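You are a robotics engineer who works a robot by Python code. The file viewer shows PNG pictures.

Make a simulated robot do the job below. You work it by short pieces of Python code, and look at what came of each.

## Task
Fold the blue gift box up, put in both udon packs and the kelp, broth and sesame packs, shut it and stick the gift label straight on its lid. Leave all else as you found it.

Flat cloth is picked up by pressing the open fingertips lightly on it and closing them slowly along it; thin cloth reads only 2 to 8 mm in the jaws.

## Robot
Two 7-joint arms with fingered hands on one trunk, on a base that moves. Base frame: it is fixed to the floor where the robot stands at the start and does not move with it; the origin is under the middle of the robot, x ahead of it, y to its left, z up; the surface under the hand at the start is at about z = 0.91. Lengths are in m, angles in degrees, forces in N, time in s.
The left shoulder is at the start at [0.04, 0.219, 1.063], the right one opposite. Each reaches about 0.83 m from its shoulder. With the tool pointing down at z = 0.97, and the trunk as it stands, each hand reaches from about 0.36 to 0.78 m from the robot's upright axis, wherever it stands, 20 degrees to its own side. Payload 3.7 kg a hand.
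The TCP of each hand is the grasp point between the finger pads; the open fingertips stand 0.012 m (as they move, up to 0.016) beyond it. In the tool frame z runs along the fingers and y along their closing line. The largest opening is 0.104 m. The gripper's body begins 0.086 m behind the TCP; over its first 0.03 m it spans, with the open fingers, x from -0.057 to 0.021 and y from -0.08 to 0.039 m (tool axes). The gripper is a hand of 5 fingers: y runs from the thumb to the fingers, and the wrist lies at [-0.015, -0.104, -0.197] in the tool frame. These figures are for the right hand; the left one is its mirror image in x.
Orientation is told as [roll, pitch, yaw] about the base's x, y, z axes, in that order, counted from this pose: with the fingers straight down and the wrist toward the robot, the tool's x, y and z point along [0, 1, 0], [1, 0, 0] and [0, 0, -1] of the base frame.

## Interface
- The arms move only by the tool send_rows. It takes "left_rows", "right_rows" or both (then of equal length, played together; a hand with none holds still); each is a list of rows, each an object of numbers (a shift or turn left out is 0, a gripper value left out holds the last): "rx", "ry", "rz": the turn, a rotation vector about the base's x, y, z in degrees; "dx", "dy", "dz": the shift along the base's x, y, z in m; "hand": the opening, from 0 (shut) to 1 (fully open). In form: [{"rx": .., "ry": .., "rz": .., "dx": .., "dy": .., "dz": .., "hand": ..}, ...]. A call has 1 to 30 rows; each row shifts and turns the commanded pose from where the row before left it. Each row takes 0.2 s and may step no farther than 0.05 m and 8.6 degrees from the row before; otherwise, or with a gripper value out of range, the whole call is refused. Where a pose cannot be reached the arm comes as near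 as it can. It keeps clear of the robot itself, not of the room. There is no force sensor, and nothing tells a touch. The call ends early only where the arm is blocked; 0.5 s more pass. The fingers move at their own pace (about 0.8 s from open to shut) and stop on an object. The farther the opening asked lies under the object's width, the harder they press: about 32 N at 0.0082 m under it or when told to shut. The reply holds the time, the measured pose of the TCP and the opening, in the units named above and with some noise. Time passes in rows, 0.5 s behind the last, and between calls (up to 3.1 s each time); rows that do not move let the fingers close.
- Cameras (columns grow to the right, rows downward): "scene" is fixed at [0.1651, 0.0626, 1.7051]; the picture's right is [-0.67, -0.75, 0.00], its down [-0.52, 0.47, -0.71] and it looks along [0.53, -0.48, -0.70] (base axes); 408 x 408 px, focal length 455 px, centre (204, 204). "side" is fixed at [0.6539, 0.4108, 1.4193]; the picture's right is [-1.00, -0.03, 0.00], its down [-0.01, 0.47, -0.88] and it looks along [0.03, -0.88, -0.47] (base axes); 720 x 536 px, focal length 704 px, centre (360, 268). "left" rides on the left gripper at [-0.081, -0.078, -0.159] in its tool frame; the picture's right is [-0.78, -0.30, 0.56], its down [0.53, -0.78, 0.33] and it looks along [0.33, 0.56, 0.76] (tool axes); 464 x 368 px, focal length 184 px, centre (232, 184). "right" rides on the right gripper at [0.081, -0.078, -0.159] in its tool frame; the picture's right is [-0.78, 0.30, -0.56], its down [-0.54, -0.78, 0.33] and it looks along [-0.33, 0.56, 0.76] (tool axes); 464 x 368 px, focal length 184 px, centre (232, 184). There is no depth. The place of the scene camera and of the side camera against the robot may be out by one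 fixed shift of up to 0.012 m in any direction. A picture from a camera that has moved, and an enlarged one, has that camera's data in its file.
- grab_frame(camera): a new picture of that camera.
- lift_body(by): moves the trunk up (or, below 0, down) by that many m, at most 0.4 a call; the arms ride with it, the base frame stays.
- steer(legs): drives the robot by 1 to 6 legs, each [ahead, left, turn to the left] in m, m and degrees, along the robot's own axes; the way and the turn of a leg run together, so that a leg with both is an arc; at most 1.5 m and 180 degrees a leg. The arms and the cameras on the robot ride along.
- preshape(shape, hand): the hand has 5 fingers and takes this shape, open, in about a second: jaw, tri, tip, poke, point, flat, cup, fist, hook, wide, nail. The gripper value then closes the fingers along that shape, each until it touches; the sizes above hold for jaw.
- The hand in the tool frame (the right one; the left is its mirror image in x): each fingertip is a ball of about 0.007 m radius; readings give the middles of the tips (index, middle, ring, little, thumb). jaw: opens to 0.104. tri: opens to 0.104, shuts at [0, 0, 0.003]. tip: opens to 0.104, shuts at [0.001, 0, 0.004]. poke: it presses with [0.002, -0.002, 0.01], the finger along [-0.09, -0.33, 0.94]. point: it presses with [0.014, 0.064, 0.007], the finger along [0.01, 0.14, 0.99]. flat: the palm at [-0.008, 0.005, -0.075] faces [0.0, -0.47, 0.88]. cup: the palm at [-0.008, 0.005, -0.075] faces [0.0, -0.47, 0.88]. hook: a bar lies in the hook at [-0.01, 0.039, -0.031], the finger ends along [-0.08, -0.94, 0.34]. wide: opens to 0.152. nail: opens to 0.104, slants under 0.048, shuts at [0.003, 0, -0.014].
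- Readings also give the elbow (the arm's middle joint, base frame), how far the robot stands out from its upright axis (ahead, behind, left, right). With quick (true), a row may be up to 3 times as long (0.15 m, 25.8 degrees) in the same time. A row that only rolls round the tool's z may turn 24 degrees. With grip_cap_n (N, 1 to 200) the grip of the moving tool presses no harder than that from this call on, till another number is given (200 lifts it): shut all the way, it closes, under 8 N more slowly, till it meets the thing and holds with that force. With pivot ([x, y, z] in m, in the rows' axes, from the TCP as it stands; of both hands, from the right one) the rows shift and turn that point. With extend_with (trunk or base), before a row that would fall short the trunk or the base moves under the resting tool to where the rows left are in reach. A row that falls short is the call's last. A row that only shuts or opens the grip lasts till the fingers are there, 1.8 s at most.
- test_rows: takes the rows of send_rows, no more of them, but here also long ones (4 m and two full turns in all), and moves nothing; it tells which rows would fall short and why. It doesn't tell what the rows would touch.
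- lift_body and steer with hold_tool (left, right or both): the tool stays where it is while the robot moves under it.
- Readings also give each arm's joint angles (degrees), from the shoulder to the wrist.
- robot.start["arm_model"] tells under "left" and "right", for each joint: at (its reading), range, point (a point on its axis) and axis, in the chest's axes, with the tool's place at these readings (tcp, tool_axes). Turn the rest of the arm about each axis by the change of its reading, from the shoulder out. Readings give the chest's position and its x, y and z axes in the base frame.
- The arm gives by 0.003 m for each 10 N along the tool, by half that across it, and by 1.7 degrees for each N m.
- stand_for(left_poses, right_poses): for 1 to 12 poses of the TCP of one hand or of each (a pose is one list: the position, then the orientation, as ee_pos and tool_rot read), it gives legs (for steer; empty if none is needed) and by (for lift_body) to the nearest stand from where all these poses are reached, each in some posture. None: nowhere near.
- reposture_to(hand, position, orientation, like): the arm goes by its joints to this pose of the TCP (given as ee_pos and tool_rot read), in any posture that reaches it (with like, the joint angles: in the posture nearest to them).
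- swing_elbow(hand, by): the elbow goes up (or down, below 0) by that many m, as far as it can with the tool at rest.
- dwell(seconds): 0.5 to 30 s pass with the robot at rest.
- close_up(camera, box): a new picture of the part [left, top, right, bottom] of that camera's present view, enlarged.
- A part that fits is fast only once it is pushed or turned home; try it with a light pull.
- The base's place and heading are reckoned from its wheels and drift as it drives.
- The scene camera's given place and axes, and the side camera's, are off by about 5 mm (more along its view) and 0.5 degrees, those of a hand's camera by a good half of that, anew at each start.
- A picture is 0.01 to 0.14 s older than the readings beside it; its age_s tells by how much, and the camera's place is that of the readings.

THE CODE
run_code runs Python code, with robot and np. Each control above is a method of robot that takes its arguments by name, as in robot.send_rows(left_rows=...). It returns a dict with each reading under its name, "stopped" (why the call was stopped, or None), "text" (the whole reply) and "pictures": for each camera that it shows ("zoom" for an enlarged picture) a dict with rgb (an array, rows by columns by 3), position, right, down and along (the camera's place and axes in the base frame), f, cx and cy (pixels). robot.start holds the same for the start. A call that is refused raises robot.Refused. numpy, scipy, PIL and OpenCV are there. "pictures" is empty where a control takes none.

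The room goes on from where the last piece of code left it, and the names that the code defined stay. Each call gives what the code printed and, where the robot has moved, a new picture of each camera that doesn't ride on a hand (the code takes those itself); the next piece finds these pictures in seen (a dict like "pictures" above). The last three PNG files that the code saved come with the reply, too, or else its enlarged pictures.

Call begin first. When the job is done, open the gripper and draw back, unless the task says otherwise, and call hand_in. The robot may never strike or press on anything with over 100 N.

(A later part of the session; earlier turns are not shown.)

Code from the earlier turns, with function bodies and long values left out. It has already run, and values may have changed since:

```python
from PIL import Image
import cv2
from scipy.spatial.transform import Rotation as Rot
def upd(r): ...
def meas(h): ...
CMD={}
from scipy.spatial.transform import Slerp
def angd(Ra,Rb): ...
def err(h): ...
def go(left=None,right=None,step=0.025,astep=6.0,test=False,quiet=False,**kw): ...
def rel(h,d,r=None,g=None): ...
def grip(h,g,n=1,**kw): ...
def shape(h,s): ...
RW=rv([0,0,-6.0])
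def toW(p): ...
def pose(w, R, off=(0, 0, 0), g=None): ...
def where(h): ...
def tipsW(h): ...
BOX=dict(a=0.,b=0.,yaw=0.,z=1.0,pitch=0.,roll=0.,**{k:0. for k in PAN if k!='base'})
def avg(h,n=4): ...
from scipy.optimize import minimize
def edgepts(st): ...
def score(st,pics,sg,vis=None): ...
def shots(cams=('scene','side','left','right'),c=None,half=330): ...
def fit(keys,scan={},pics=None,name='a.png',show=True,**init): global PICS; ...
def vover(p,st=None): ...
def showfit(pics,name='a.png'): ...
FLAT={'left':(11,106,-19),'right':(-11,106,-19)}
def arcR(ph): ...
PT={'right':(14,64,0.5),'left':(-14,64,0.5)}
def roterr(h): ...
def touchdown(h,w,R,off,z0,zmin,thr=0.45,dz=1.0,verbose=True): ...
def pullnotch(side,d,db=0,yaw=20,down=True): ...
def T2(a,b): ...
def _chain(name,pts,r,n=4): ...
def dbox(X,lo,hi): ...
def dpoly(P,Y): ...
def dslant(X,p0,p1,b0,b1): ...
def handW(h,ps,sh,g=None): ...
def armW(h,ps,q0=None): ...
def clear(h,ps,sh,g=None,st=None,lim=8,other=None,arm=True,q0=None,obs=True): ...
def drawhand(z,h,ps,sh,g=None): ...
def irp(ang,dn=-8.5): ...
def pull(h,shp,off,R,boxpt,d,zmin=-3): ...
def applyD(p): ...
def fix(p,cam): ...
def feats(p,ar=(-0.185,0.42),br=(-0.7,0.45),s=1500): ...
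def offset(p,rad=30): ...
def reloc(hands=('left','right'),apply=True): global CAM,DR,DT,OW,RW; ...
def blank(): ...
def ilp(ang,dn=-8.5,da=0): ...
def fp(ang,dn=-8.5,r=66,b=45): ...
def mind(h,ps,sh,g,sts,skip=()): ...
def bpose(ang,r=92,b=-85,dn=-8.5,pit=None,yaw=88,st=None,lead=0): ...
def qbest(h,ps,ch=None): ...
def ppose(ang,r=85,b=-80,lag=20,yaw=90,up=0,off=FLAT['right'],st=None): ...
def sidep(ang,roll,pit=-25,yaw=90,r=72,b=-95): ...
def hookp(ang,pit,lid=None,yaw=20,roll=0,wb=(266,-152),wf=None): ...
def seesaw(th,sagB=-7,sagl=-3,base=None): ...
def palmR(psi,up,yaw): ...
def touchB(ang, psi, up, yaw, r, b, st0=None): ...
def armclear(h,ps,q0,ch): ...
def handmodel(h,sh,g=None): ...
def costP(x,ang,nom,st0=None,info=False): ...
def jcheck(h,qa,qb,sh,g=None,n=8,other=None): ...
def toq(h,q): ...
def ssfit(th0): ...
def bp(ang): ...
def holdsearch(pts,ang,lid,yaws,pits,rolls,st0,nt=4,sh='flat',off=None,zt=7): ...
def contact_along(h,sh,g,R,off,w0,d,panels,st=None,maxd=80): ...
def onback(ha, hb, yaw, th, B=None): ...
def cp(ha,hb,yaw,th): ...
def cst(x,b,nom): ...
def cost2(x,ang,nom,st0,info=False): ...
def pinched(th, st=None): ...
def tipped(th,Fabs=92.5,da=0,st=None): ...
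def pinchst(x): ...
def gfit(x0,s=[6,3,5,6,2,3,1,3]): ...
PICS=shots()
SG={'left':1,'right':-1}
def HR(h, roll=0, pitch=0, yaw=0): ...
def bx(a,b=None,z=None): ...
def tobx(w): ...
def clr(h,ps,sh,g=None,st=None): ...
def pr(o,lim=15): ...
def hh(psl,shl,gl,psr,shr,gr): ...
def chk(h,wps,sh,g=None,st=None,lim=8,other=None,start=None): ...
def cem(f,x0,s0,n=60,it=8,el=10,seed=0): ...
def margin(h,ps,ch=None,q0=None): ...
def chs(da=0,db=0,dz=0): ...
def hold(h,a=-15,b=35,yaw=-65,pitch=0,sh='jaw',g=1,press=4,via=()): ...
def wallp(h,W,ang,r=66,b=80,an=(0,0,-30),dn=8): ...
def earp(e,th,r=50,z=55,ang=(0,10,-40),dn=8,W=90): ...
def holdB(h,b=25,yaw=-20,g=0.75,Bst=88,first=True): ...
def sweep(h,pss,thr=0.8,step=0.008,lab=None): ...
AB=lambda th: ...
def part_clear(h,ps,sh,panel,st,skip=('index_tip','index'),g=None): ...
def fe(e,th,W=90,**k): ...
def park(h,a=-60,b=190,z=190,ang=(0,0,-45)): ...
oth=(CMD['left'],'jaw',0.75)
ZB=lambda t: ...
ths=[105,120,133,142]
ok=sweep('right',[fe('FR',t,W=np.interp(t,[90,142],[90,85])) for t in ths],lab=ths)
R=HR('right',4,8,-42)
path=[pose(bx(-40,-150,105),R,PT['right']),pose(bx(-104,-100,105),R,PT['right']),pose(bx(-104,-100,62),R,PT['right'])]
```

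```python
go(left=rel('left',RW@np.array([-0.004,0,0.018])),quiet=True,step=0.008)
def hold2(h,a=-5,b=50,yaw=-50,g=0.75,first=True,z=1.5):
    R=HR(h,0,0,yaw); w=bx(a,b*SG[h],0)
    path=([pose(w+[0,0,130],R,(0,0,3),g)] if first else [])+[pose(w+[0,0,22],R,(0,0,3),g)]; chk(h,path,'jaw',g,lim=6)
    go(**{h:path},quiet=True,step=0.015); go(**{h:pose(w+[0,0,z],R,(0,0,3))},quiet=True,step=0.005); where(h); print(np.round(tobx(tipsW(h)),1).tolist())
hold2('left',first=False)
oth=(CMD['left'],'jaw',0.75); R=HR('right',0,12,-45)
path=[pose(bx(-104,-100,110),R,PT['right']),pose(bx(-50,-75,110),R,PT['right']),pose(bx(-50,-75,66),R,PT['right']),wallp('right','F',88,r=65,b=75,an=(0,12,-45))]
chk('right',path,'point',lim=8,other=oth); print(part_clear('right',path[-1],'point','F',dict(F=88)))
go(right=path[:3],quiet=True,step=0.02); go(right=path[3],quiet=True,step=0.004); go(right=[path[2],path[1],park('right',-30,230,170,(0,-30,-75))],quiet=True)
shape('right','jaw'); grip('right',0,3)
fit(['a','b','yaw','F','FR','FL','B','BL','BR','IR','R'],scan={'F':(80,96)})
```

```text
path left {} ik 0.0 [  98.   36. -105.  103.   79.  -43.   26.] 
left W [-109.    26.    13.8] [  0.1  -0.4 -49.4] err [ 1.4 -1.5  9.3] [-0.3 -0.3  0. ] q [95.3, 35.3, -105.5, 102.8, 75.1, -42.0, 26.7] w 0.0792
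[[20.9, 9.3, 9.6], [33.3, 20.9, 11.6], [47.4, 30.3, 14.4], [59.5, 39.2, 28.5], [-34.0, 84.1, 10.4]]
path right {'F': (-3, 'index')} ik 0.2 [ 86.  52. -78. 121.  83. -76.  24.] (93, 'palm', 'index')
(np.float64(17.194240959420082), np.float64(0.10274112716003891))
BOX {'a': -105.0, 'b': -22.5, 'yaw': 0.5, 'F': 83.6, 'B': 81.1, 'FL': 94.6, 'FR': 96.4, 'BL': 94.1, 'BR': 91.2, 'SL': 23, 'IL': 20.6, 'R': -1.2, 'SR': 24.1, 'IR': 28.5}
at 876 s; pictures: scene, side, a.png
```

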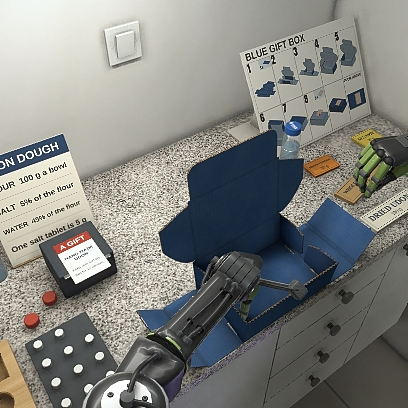

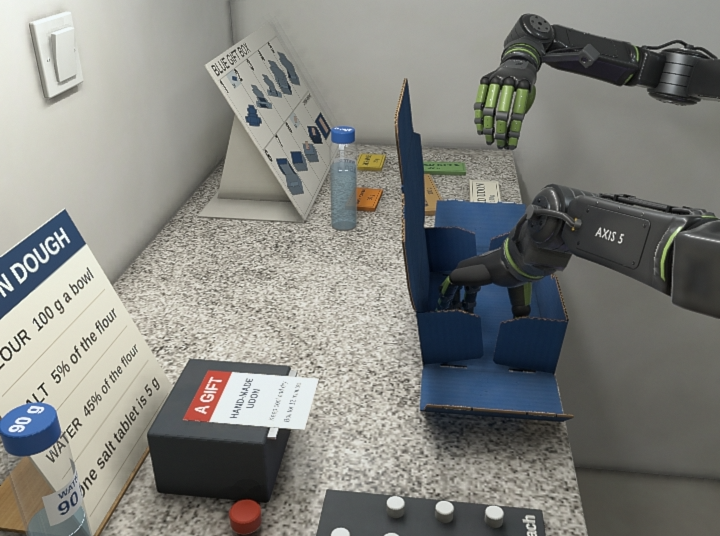

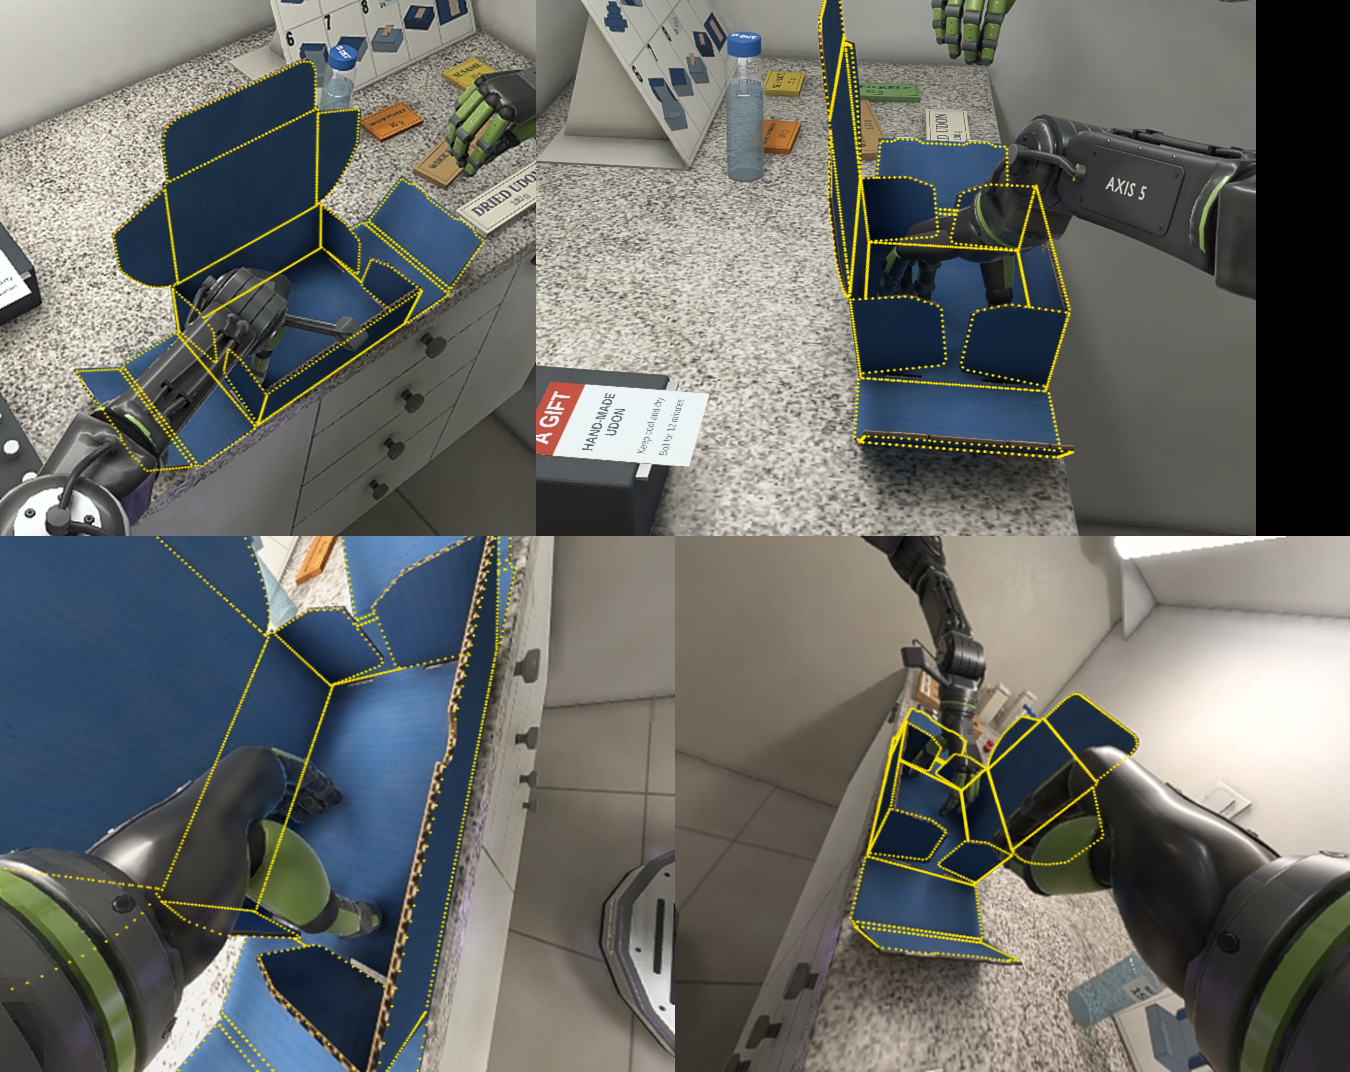

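```python
src='''
def sidepose(h,u,z,pit,g,a=-12,ref='thumb',yaw=-90):
    # u: outward from the side crease; ref point: thumb tip or middle finger tip
    w=52*g+7; off=(0,-w,3) if ref=='thumb' else (0,w,4)
    return pose(bx(a,SG[h]*(119.5+u),z),HR(h,0,pit,yaw),off,g)
def uz(h,X):
    Y=tobx(X); return np.c_[Y[:,1]*SG[h]-119.5,Y[:,2]],Y[:,0]
def chain(x):
    t=np.radians(np.cumsum(x)); d=np.c_[np.cos(t),np.sin(t)]*np.array([78,6.5,77.])[:,None]; return np.vstack([[0,1.],np.array([0,1.])+np.cumsum(d,0)])
def segd(P,a,b):
    e=b-a; t=np.clip((P-a)@e/(e@e),0,1); return np.linalg.norm(P-a-t[:,None]*e,axis=1)
def sim(h,wps,x0,sh='jaw',draw=None,every=1,g0=0):
    x=np.array(x0,float); tp=x.copy(); el=lambda t:np.interp(t,[0,20,52,85,119],[20,20,35,43,51]); out=[]; cur=wps[0]; seq=[(cur,0)]
    for k,w in enumerate(wps[1:]):
        n=int(max(np.linalg.norm(w[0]-cur[0])/0.002,angd(w[1],cur[1])/1.5,abs(w[2]-cur[2])/0.03,1))
        for i in range(1,n+1):
            t=i/n; seq.append(((cur[0]+(w[0]-cur[0])*t,Slerp([0,1],Rot.from_matrix([cur[1],w[1]]))(t).as_matrix(),cur[2]+(w[2]-cur[2])*t),k+1 if i==n else None))
        cur=w
    for ps,k in seq:
        N,X,r=handW(h,ps,sh,ps[2]); P,A=uz(h,X); m=(np.abs(A)<75)&(P[:,0]<200); P=P[m];r=r[m];N=N[m]
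        def E(x,info=False):
            C=chain(x); e=0.5*((x-tp)**2).sum(); con=[]
            for i in range(3):
                pen=np.maximum(r+1-segd(P,C[i],C[i+1]),0); e+=30*(pen**2).sum()
                if info and pen.max()>0: con.append(('RSI'[i],str(N[pen.argmax()]),round(float(pen.max()),1)))
            e+=30*max(0,x[0]-92)**2+30*max(0,-x[0])**2+30*(np.maximum(x[1:]-95,0)**2).sum()
            e+=30*max(0,3-segd(np.array([[-3,77.]]),C[2],C[3])[0])**2
            return con if info else e
        x=minimize(E,x,method='L-BFGS-B',bounds=[(v-6,v+6) for v in x]).x
        tp=np.maximum(tp,x-el(x))
        if k is not None: C=chain(x); out.append((k,x.copy(),C,P,r)); print(k,np.round(x),'dir',round(x.sum()),'edge',np.round(C[3]),E(x,True))
    if draw:
        ims=[]
        for k,x,C,P,r in out[::every]:
            im=np.full((260,330,3),255,np.uint8); f=lambda p:(int((p[0]+120)),int(240-p[1]))
            cv2.line(im,f((-120,0)),f((210,0)),(0,0,0),1); cv2.line(im,f((-3,0)),f((-3,77)),(200,0,0),1)
            for p,rr in zip(P,r): cv2.circle(im,f(p),int(rr),(90,160,60),1)
            for i in range(3): cv2.line(im,f(C[i]),f(C[i+1]),(0,0,220),2)
            cv2.putText(im,str(k),(5,20),0,0.6,(0,0,0)); ims.append(im)
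        while len(ims)%4: ims.append(ims[0]*0)
        Image.fromarray(np.vstack([np.hstack(ims[i:i+4]) for i in range(0,len(ims),4)])).save(draw)
    return x,tp
'''
open('lib7.py','w').write(src); exec(src)
h='right'
PA=[sidepose(h,u,z,p,g,ref='f') for u,z,p,g in((150,36,-52,0),(120,36,-52,0),(98,38,-52,0),(78,42,-52,0),(60,48,-52,0),(42,55,-52,0),(25,60,-52,0),(11,62,-52,0))]
x,tp=sim(h,PA,[0,26,26],draw='a.png'); print(tp)
for ps in PA[::2]: print(pr(clr(h,ps,'jaw',0,dict(R=80)),25),round(margin(h,ps)[0]))
```

```text
0 [ 0. 26. 26.] dir 52 edge [131.  65.] []
1 [ 5. 29. 29.] dir 63 edge [118.  80.] [('I', 'middle', 0.0)]
2 [12. 33. 32.] dir 78 edge [97. 98.] [('I', 'middle', 0.2)]
3 [31. 33. 30.] dir 94 edge [ 64. 124.] [('S', 'middle', 0.1), ('I', 'middle', 0.1)]
4 [50. 30. 26.] dir 106 edge [ 30. 142.] [('S', 'middle', 0.3), ('I', 'middle', 0.3)]
5 [65. 27. 26.] dir 118 edge [ -4. 146.] [('R', 'middle', 0.0), ('S', 'middle', 0.4)]
6 [78. 26. 26.] dir 130 edge [-35. 142.] [('R', 'middle', 0.2), ('S', 'middle', 0.3)]
7 [88. 26. 26.] dir 140 edge [-60. 134.] [('R', 'middle', 0.3), ('S', 'middle', 0.1)]
[44.57870079 26.         26.        ]
{'counter': (18, 'thumb_tip'), 'packs': (2, 'thumb')} 10
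{'counter': (20, 'thumb_tip'), 'packs': (15, 'wrist')} 21
{} 24
{'BR': (24, 'ring'), 'R': (2, 'middle'), 'SR': (2, 'middle'), 'IR': (4, 'middle')} 25
at 876 s; pictures: a.png
```

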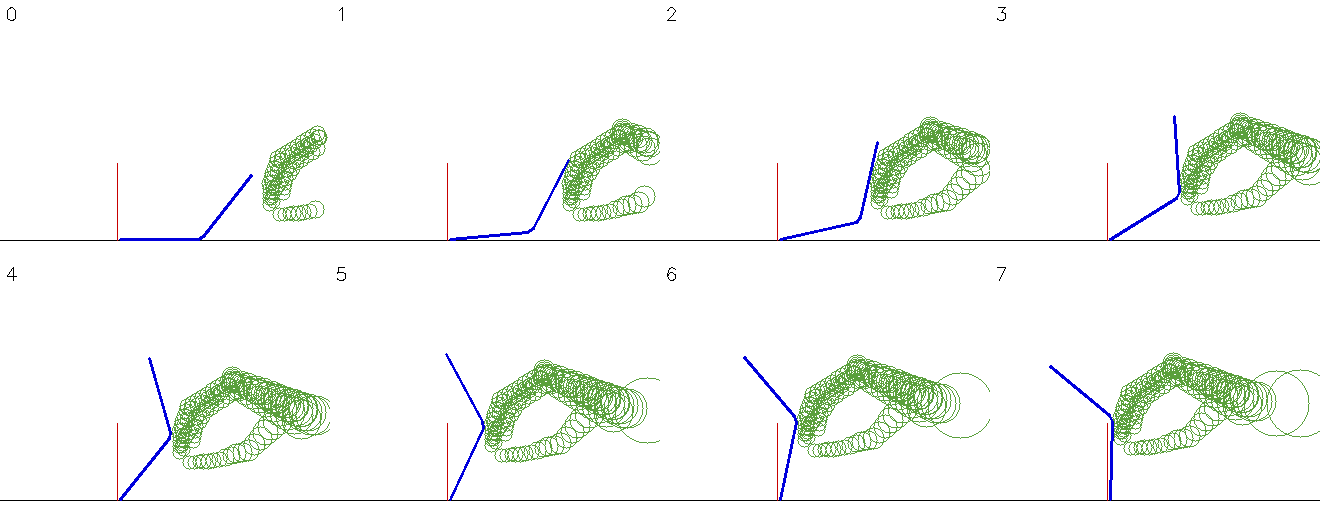

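```python
A_=((145,52,-50,0),(120,52,-50,0),(98,55,-50,0),(76,61,-52,0),(56,65,-52,0),(38,67,-52,0),(24,66,-52,0),(14,64,-52,0))
B_=((22,54,-60,0.22),(18,56,-60,0.42),(10,56,-56,0.6),(9,58,-42,0.62),(9,58,-26,0.62),(9,55,-10,0.58),(9,50,0,0.5),(9,46,2,0.35),(9,43,2,0.2),(9,42,0,0.1))
PA=[sidepose(h,*x,ref='f') for x in A_]; PB=[sidepose(h,*x) for x in B_]
x,tp=sim(h,PA+PB,[0,26,26],draw='a.png'); print(tp)
for ps in (PA+PB)[::2]: print(pr({k:v for k,v in clr(h,ps,'jaw',ps[2],dict(R=80)).items() if k not in('R','SR','IR','BR','FR')},20),round(margin(h,ps)[0]),hh(*oth,ps,'jaw',ps[2]))
```

```text
0 [ 0. 26. 26.] dir 52 edge [131.  65.] []
1 [ 6. 31. 30.] dir 67 edge [113.  84.] [('I', 'middle', 0.1)]
2 [13. 35. 34.] dir 82 edge [ 91. 100.] [('I', 'middle', 0.1)]
3 [27. 39. 36.] dir 102 edge [ 56. 117.] [('I', 'index_tip', 0.3)]
4 [53. 30. 26.] dir 108 edge [ 24. 143.] [('S', 'middle', 0.3), ('I', 'middle', 0.3)]
5 [68. 27. 26.] dir 121 edge [-10. 146.] [('R', 'middle', 0.1), ('S', 'middle', 0.3), ('I', 'middle', 0.0)]
6 [78. 26. 26.] dir 131 edge [-36. 142.] [('R', 'middle', 0.2), ('S', 'middle', 0.2)]
7 [86. 26. 26.] dir 138 edge [-55. 136.] [('R', 'middle', 0.3), ('S', 'middle', 0.3)]
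8 [92. 28. 26.] dir 146 edge [-69. 128.] [('S', 'index_tip', 0.3)]
9 [80. 36. 34.] dir 150 edge [-56. 122.] [('R', 'thumb_tip', 0.3), ('I', 'middle_tip', 0.1)]
10 [88. 28. 28.] dir 144 edge [-62. 130.] [('R', 'thumb_tip', 0.6), ('I', 'middle_tip', 0.0)]
11 [89. 36. 35.] dir 160 edge [-75. 110.] [('R', 'thumb_tip', 0.5), ('I', 'middle_tip', 0.1)]
12 [89. 46. 45.] dir 180 edge [-80.  84.] [('R', 'thumb_tip', 0.4), ('I', 'index_tip', 0.2)]
13 [89. 57. 55.] dir 202 edge [-76.  54.] [('R', 'thumb_tip', 0.4), ('I', 'index_tip', 0.2)]
14 [89. 66. 64.] dir 219 edge [-64.  33.] [('R', 'thumb_tip', 0.6), ('I', 'index_tip', 0.3)]
15 [88. 75. 70.] dir 233 edge [-50.  19.] [('R', 'thumb_tip', 0.9), ('I', 'middle_tip', 0.4)]
16 [86. 88. 73.] dir 246 edge [-31.   9.] [('R', 'thumb_tip', 2.8), ('I', 'middle_tip', 0.4)]
17 [86. 93. 80.] dir 259 edge [-15.   3.] [('R', 'thumb_tip', 2.7), ('I', 'middle_tip', 0.5)]
[47.47446294 48.34485123 38.35789928]
{} 14 (262, 'index', 'middle')
{} 23 (215, 'index', 'middle')
{} 24 (175, 'index', 'middle_tip')
{} 25 (144, 'index', 'middle_tip')
{} 22 (125, 'palm', 'middle_tip')
{} 25 (94, 'palm', 'middle_tip')
{} 44 (60, 'palm', 'middle')
{} 47 (48, 'palm', 'middle')
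{} 47 (69, 'index', 'middle')
at 876 s; pictures: a.png
```

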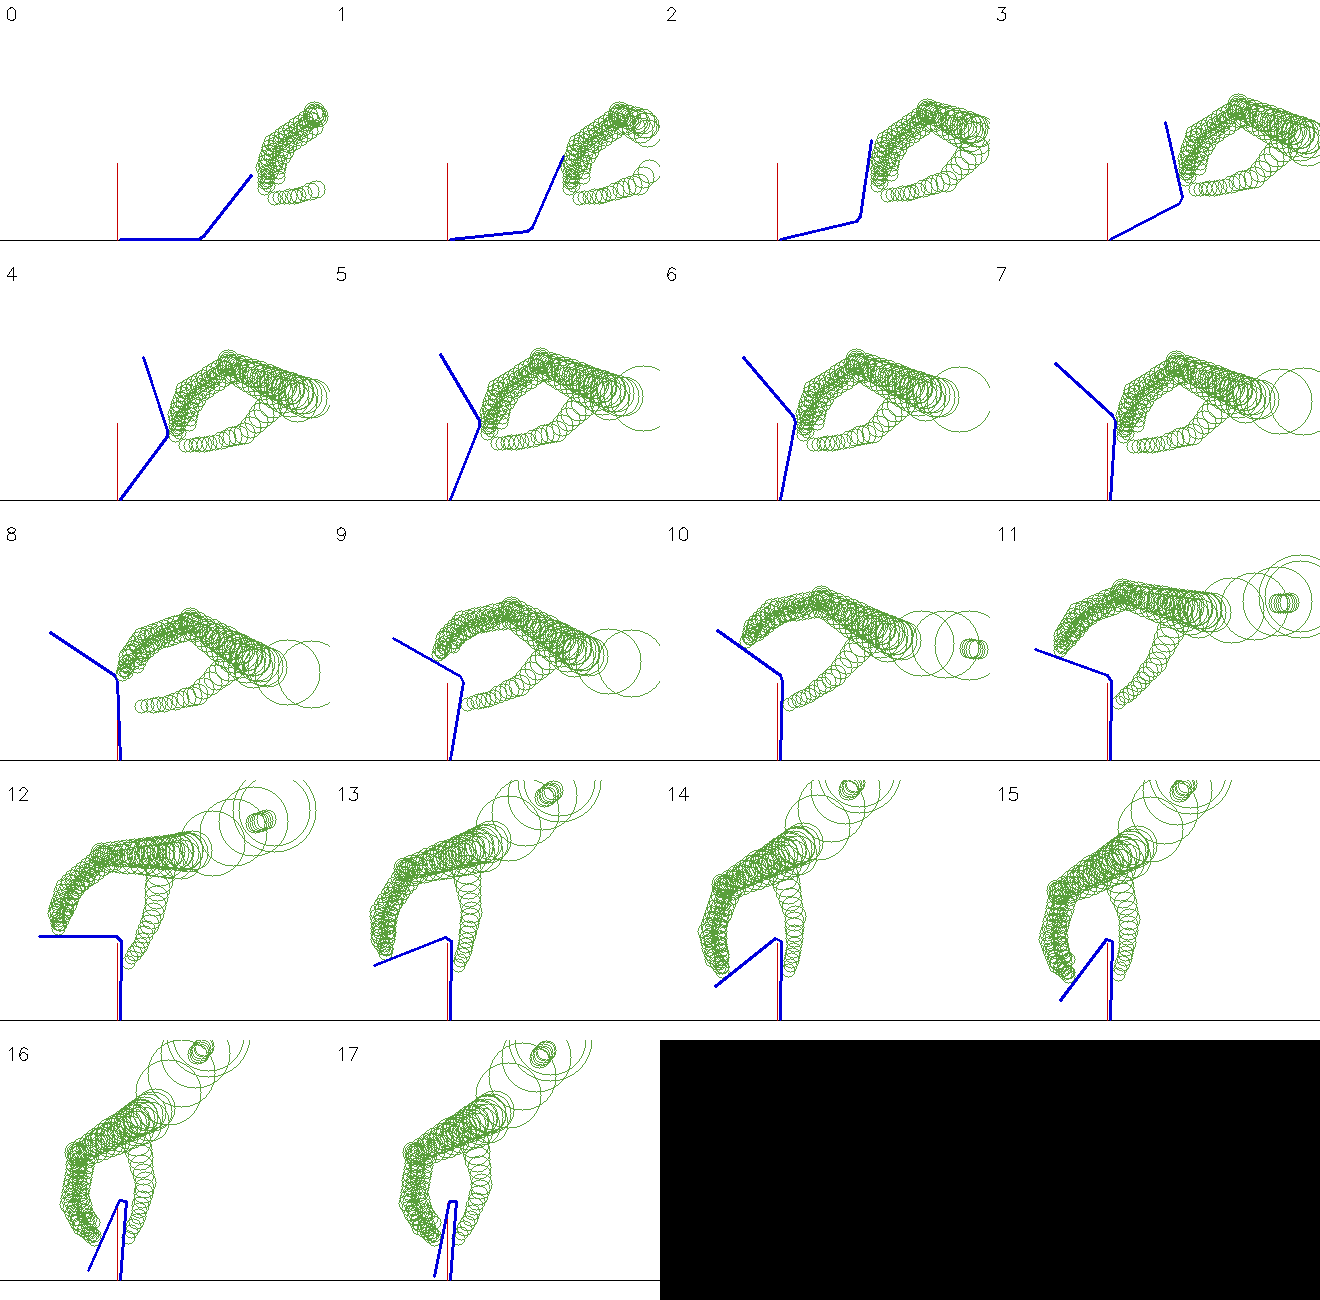

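```python
def track(h,f,xs,thr=1.0,lab=True,**kw):
    # xs: parameter tuples (.., g last); steps so that the opening changes by about 0.05 a row
    log=[]
    for a,b in zip(xs[:-1],xs[1:]):
        a=np.array(a,float);b=np.array(b,float); pa,pb=f(*a),f(*b); dg=abs(a[-1]-b[-1])
        n=max(1,int(dg/0.045)) if dg>0 else 1
        go(**{h:[f(*(a+(b-a)*i/n)) for i in range(1,n+1)]},quiet=True,step=0.007,astep=3,**kw)
        e=np.linalg.norm(roterr(h)); log.append((tuple(b.tolist()),round(float(e),2)))
        if e>thr: print('LOAD',log); return False
    print(log); return True
fA=lambda u,z,p,g:sidepose(h,u,z,p,g,ref='f'); fB=lambda u,z,p,g:sidepose(h,u,z,p,g)
path=[fA(160,110,-45,0),fA(*A_[0])]; chk(h,path,'jaw',0,lim=20); go(right=path,quiet=True,step=0.02)
ok=track(h,fA,A_[:6])
fit(['a','b','yaw','R','SR','IR','F','FR','BR'],scan={'R':(30,90),'IR':(10,60)},R=66)
```

```text
path right {'IR': (5, 'middle')} ik 0.2 [ 54.  47. -50.  45. 150. -98. -99.] 
[((120.0, 52.0, -50.0, 0.0), 0.32), ((98.0, 55.0, -50.0, 0.0), 0.32), ((76.0, 61.0, -52.0, 0.0), 0.4), ((56.0, 65.0, -52.0, 0.0), 0.42), ((38.0, 67.0, -52.0, 0.0), 0.33)]
BOX {'a': -105.1, 'b': -22.0, 'yaw': 0.4, 'F': 83.9, 'B': 81.1, 'FL': 94.6, 'FR': 97.3, 'BL': 94.1, 'BR': 91.5, 'SL': 23, 'IL': 20.6, 'R': 75.3, 'SR': 24.1, 'IR': 30.0}
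at 885 s; pictures: scene, side, a.png
```

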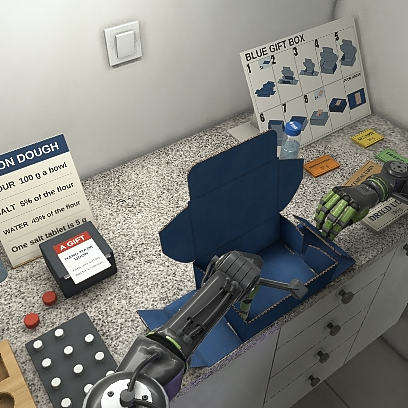

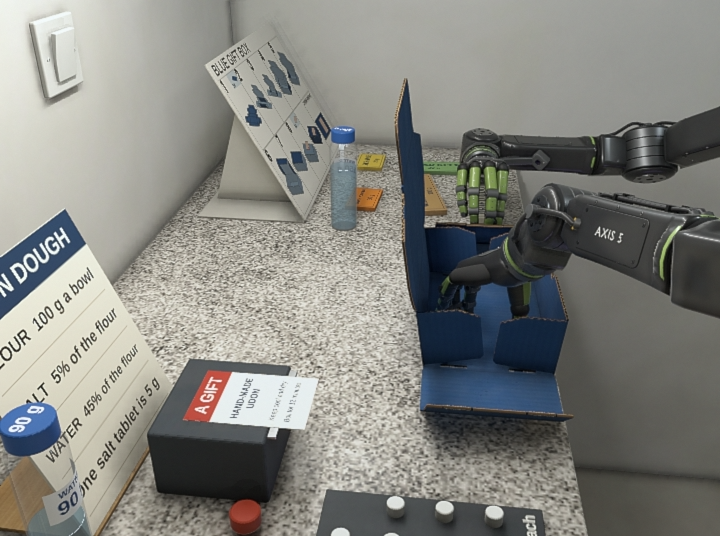

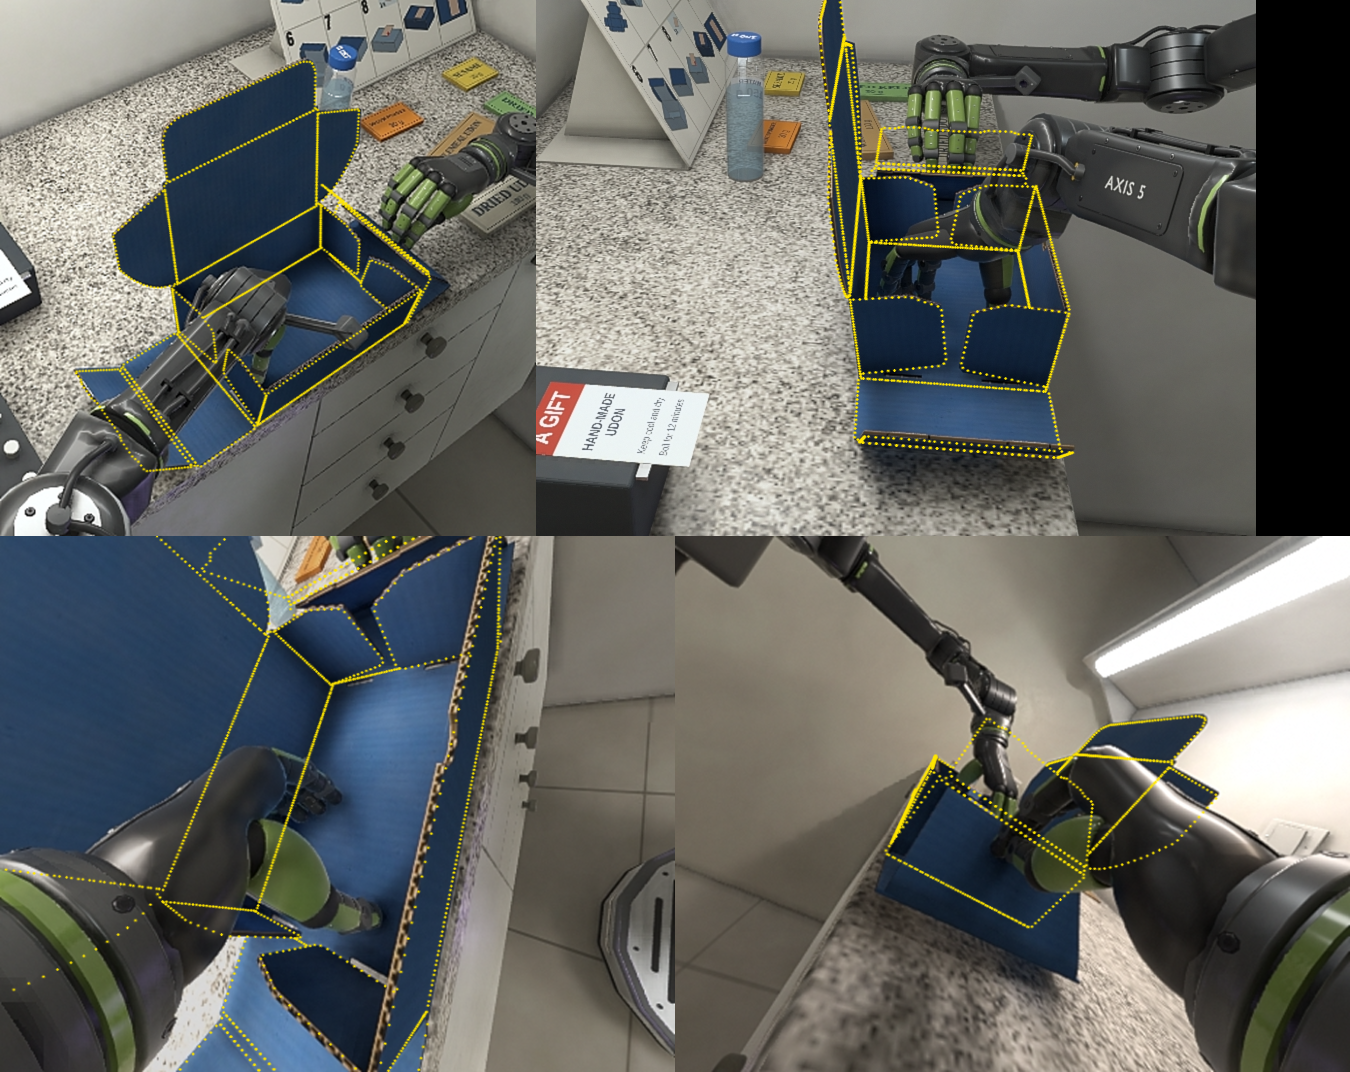

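```python
def fitside(n,rng=((0,92),(40,185)),pics=None,name='a.png'):
    global PICS
    PICS=pics=pics or shots(c=bx(0,(110 if n=='L' else -110),50),half=230)
    best=max((score(dict(BOX,**{n:a,'S'+n:s/2,'I'+n:s/2}),pics,2.5),a,s) for a in np.arange(rng[0][0],rng[0][1]+1,4) for s in np.arange(rng[1][0],rng[1][1]+1,6))
    fit([n,'S'+n,'I'+n,'a','b','yaw','F','B'],pics=pics,name=name,**{n:float(best[1]),'S'+n:best[2]/2,'I'+n:best[2]/2}); print('wall',round(BOX[n],1),'roll',round(BOX['S'+n]+BOX['I'+n],1))
fitside('R',((0,50),(60,150))); print(np.round(uz('right',tipsW('right'))[0]))
```

```text
BOX {'a': -104.8, 'b': -21.6, 'yaw': 0.4, 'F': 83.7, 'B': 81.1, 'FL': 94.6, 'FR': 97.3, 'BL': 94.1, 'BR': 91.5, 'SL': 23, 'IL': 20.6, 'R': 6.4, 'SR': 64.4, 'IR': 64.3}
wall 6.4 roll 128.7
[[45. 62.]
 [40. 66.]
 [45. 68.]
 [53. 76.]
 [46. 68.]]
at 885 s; pictures: a.png
```

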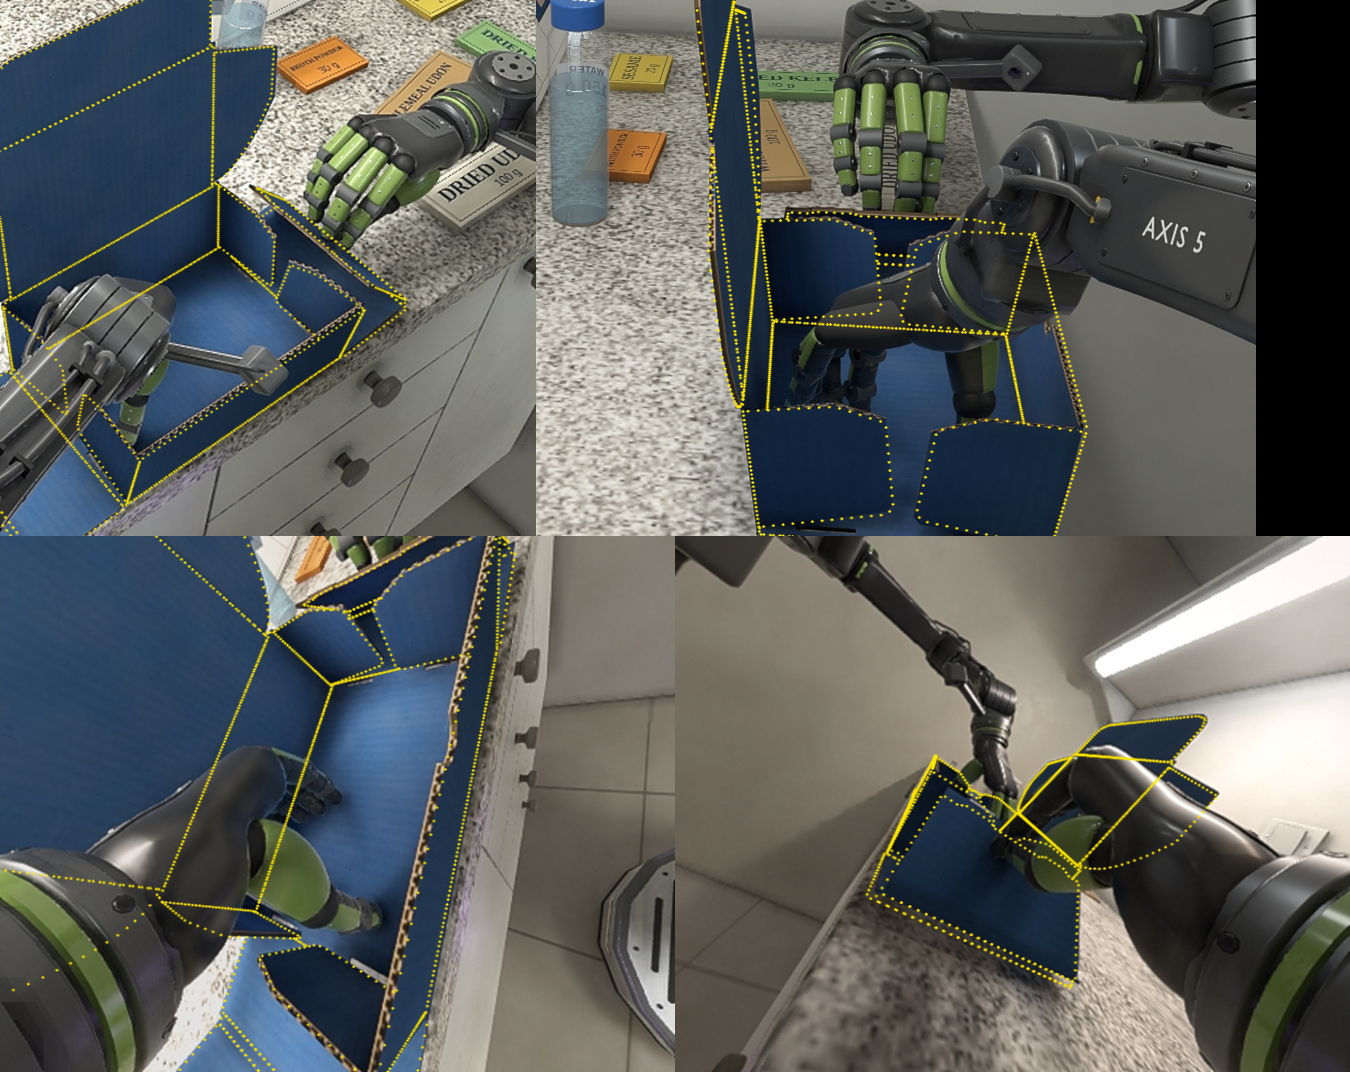

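```python
go(right=[fA(70,70,-52,0),fA(110,66,-50,0),fA(150,90,-40,0),fA(165,130,-30,0)],quiet=True,step=0.012)
fitside('R',((0,20),(50,120)))
def flatp(u,z,pit,g=None,a=-5,yaw=-90): return pose(bx(a,SG[h]*(119.5+u),z),HR(h,0,pit,yaw),FLAT[h])
for pit in(-20,-25,-30):
  for yaw in(-90,-80):
    ps=flatp(100,8,pit,yaw=yaw); print(pit,yaw,pr(clr(h,ps,'flat'),30),round(margin(h,ps)[0]))
```

```text
BOX {'a': -104.8, 'b': -22.3, 'yaw': 0.5, 'F': 84.3, 'B': 81.1, 'FL': 94.6, 'FR': 97.3, 'BL': 94.1, 'BR': 91.5, 'SL': 23, 'IL': 20.6, 'R': 2.1, 'SR': 39.6, 'IR': 39.7}
wall 2.1 roll 79.3
-20 -90 {'R': (14, 'middle_tip'), 'SR': (9, 'middle_tip'), 'IR': (9, 'middle_tip'), 'counter': (1, 'middle_tip'), 'packs': (-1, 'thumb')} 28
-20 -80 {'R': (14, 'middle_tip'), 'SR': (9, 'middle_tip'), 'IR': (9, 'middle_tip'), 'counter': (1, 'middle_tip'), 'packs': (6, 'little')} 38
-25 -90 {'R': (14, 'middle_tip'), 'SR': (9, 'middle_tip'), 'IR': (9, 'middle_tip'), 'counter': (1, 'middle_tip'), 'packs': (-9, 'thumb')} 24
-25 -80 {'R': (14, 'middle_tip'), 'SR': (9, 'middle_tip'), 'IR': (9, 'middle_tip'), 'counter': (1, 'middle_tip'), 'packs': (-7, 'palm_tip')} 35
-30 -90 {'R': (14, 'middle_tip'), 'SR': (9, 'middle_tip'), 'IR': (9, 'middle_tip'), 'counter': (-5, 'palm_tip'), 'packs': (-21, 'palm_tip')} 21
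-30 -80 {'R': (14, 'middle_tip'), 'SR': (9, 'middle_tip'), 'IR': (9, 'middle_tip'), 'counter': (-5, 'palm_tip'), 'packs': (-22, 'palm_tip')} 32
at 888 s; pictures: scene, side, a.png
```

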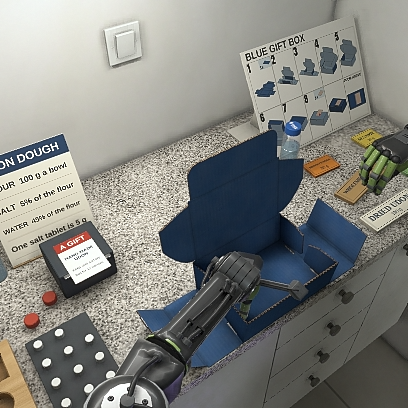

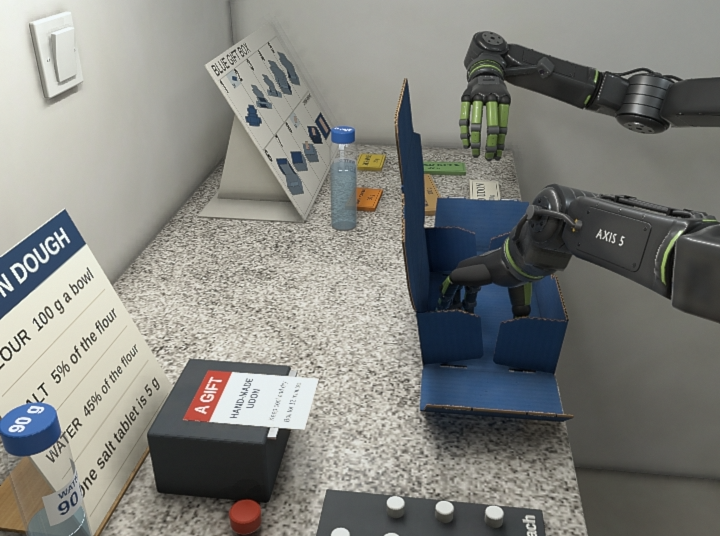

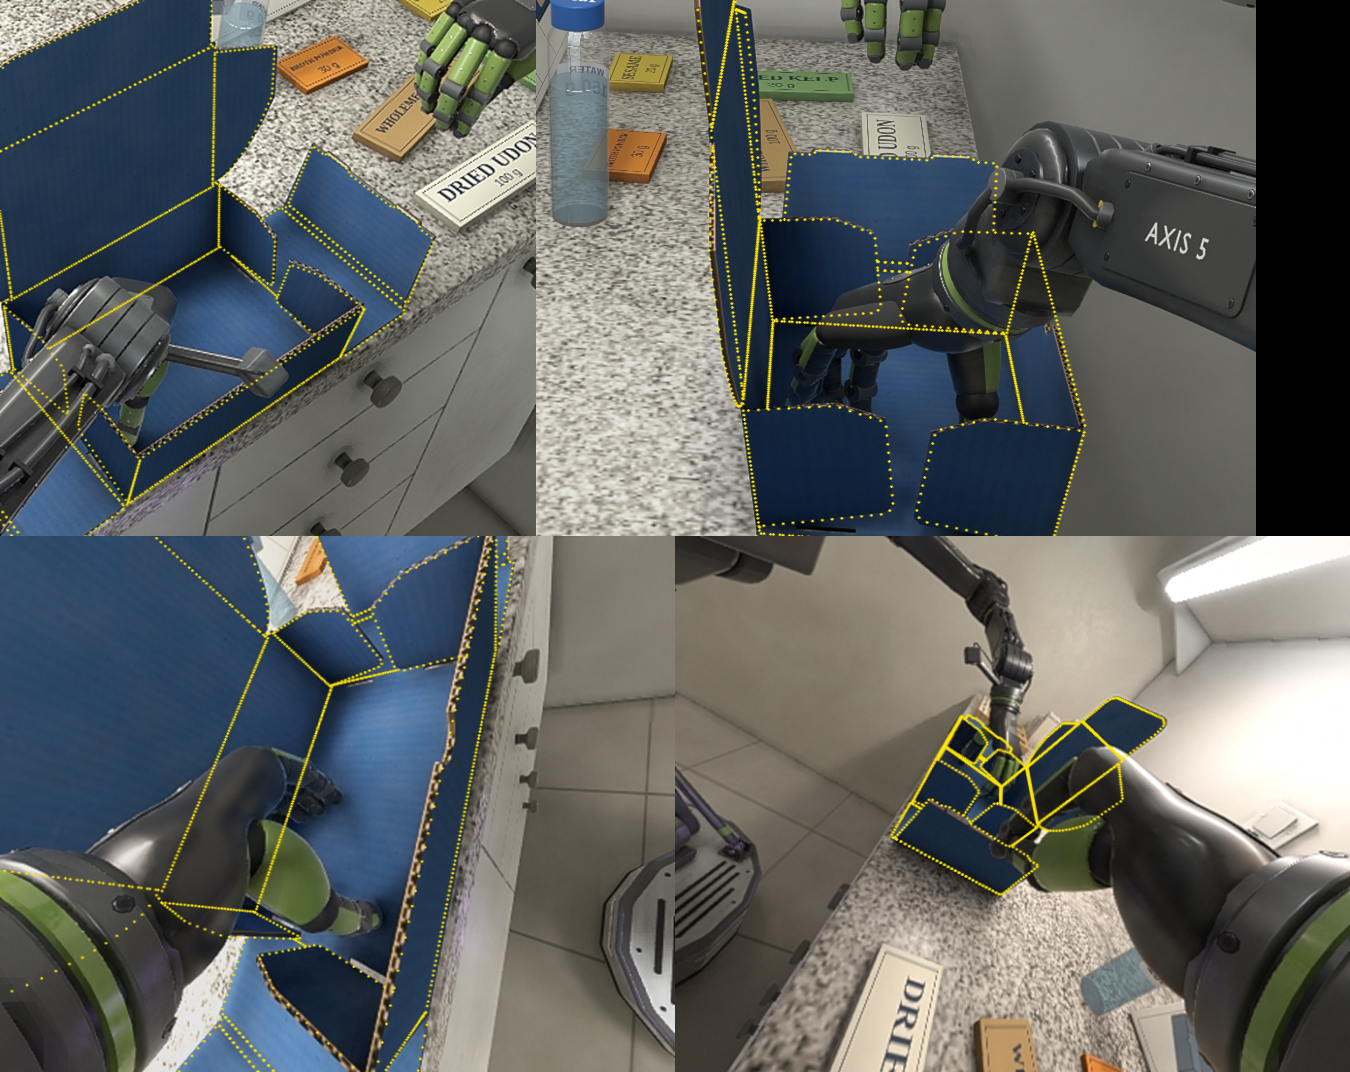

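```python
shape(h,'flat'); upd(robot.dwell(seconds=0.7))
fl_=lambda u,z,p,g=0:flatp(u,z,p,yaw=-86)
path=[fl_(112,70,-14),fl_(104,20,-14),fl_(101,8,-14)]; chk(h,path,'flat',lim=15); go(right=path,quiet=True,step=0.015)
log=[]
for u in(95,92,90,88,86):
    go(right=fl_(u,8,-14),quiet=True); e=np.linalg.norm(roterr(h)); log.append((u,round(e,2),np.round(uz(h,tipsW(h))[0][1],1).tolist()))
    if e>0.7: break
print(log)
fitside('R',((0,20),(66,100)))
```

```text
path right {'SR': (10, 'middle_tip'), 'IR': (8, 'middle_tip'), 'counter': (1, 'middle_tip'), 'packs': (11, 'thumb')} ik 0.2 [ 50.  54. -46.  65. 117. -85. -87.] 
[(95, np.float64(0.47), [97.6, 7.1]), (92, np.float64(0.32), [93.9, 7.4]), (90, np.float64(0.52), [91.0, 9.1]), (88, np.float64(0.59), [90.4, 9.7]), (86, np.float64(0.27), [88.0, 4.8])]
BOX {'a': -104.7, 'b': -22.2, 'yaw': 0.6, 'F': 84.0, 'B': 81.0, 'FL': 94.6, 'FR': 97.3, 'BL': 94.1, 'BR': 91.5, 'SL': 23, 'IL': 20.6, 'R': 0.6, 'SR': 40.9, 'IR': 40.9}
wall 0.6 roll 81.8
at 897 s; pictures: scene, side, a.png
```

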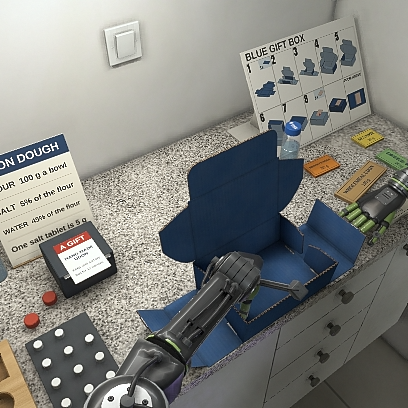

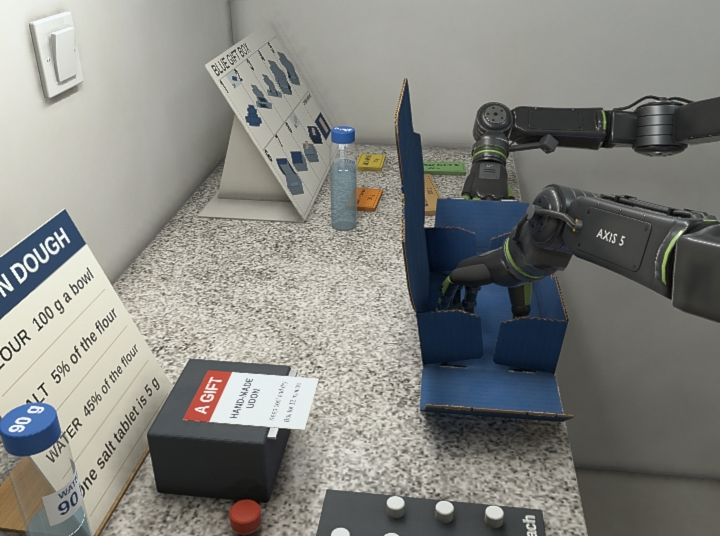

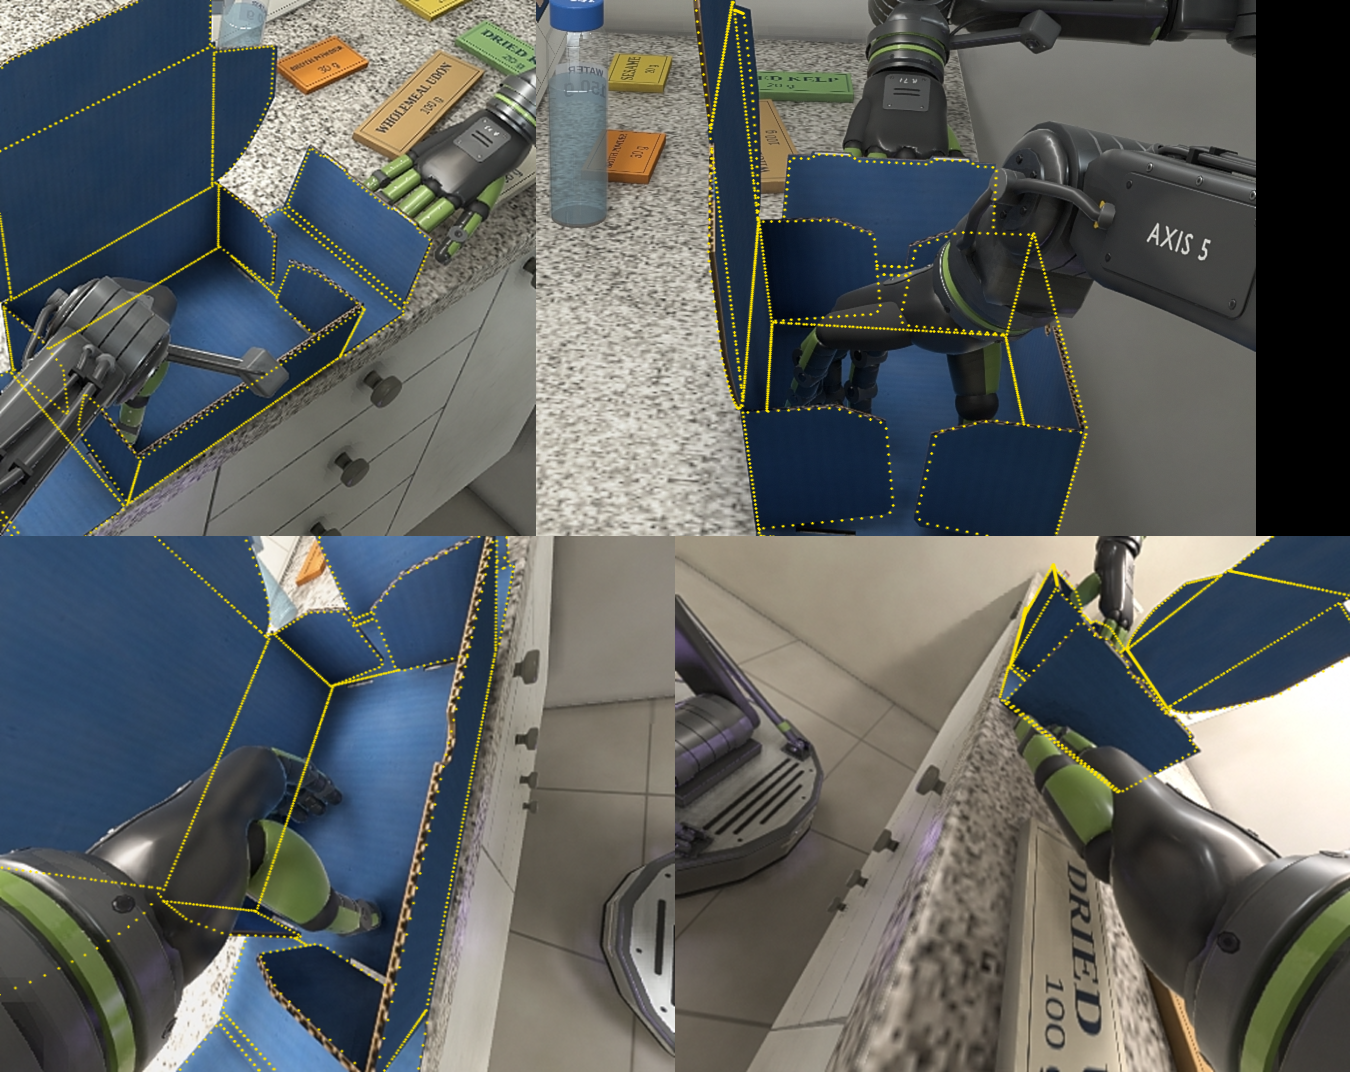

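```python
arcp=lambda rad,an,p=-14:fl_(rad*np.cos(np.radians(an)),1+rad*np.sin(np.radians(an)),p)
go(right=arcp(83.5,4.5),quiet=True); print(err(h),np.round(uz(h,toW(avg(h,4)+meas(h)[1]@np.array(FLAT[h])/1000)[None])[0],1))
go(right=[arcp(83,8),arcp(82.5,12),arcp(82,17)],quiet=True,step=0.004); print(err(h),np.round(uz(h,toW(avg(h,4)+meas(h)[1]@np.array(FLAT[h])/1000)[None])[0],1))
fitside('R',((0,28),(66,110)))
```

```text
(array([-3.1, -3. ,  1. ]), array([ 0.4, -0.1, -0. ])) [[86.1  8.9]]
(array([-2.5, -3. , -0.1]), array([ 0.2, -0.1,  0.3])) [[81.8 25.5]]
BOX {'a': -104.6, 'b': -21.6, 'yaw': 0.6, 'F': 84.3, 'B': 81.2, 'FL': 94.6, 'FR': 97.3, 'BL': 94.1, 'BR': 91.5, 'SL': 23, 'IL': 20.6, 'R': 18.6, 'SR': 46.6, 'IR': 46.6}
wall 18.6 roll 93.1
at 904 s; pictures: scene, side, a.png
```

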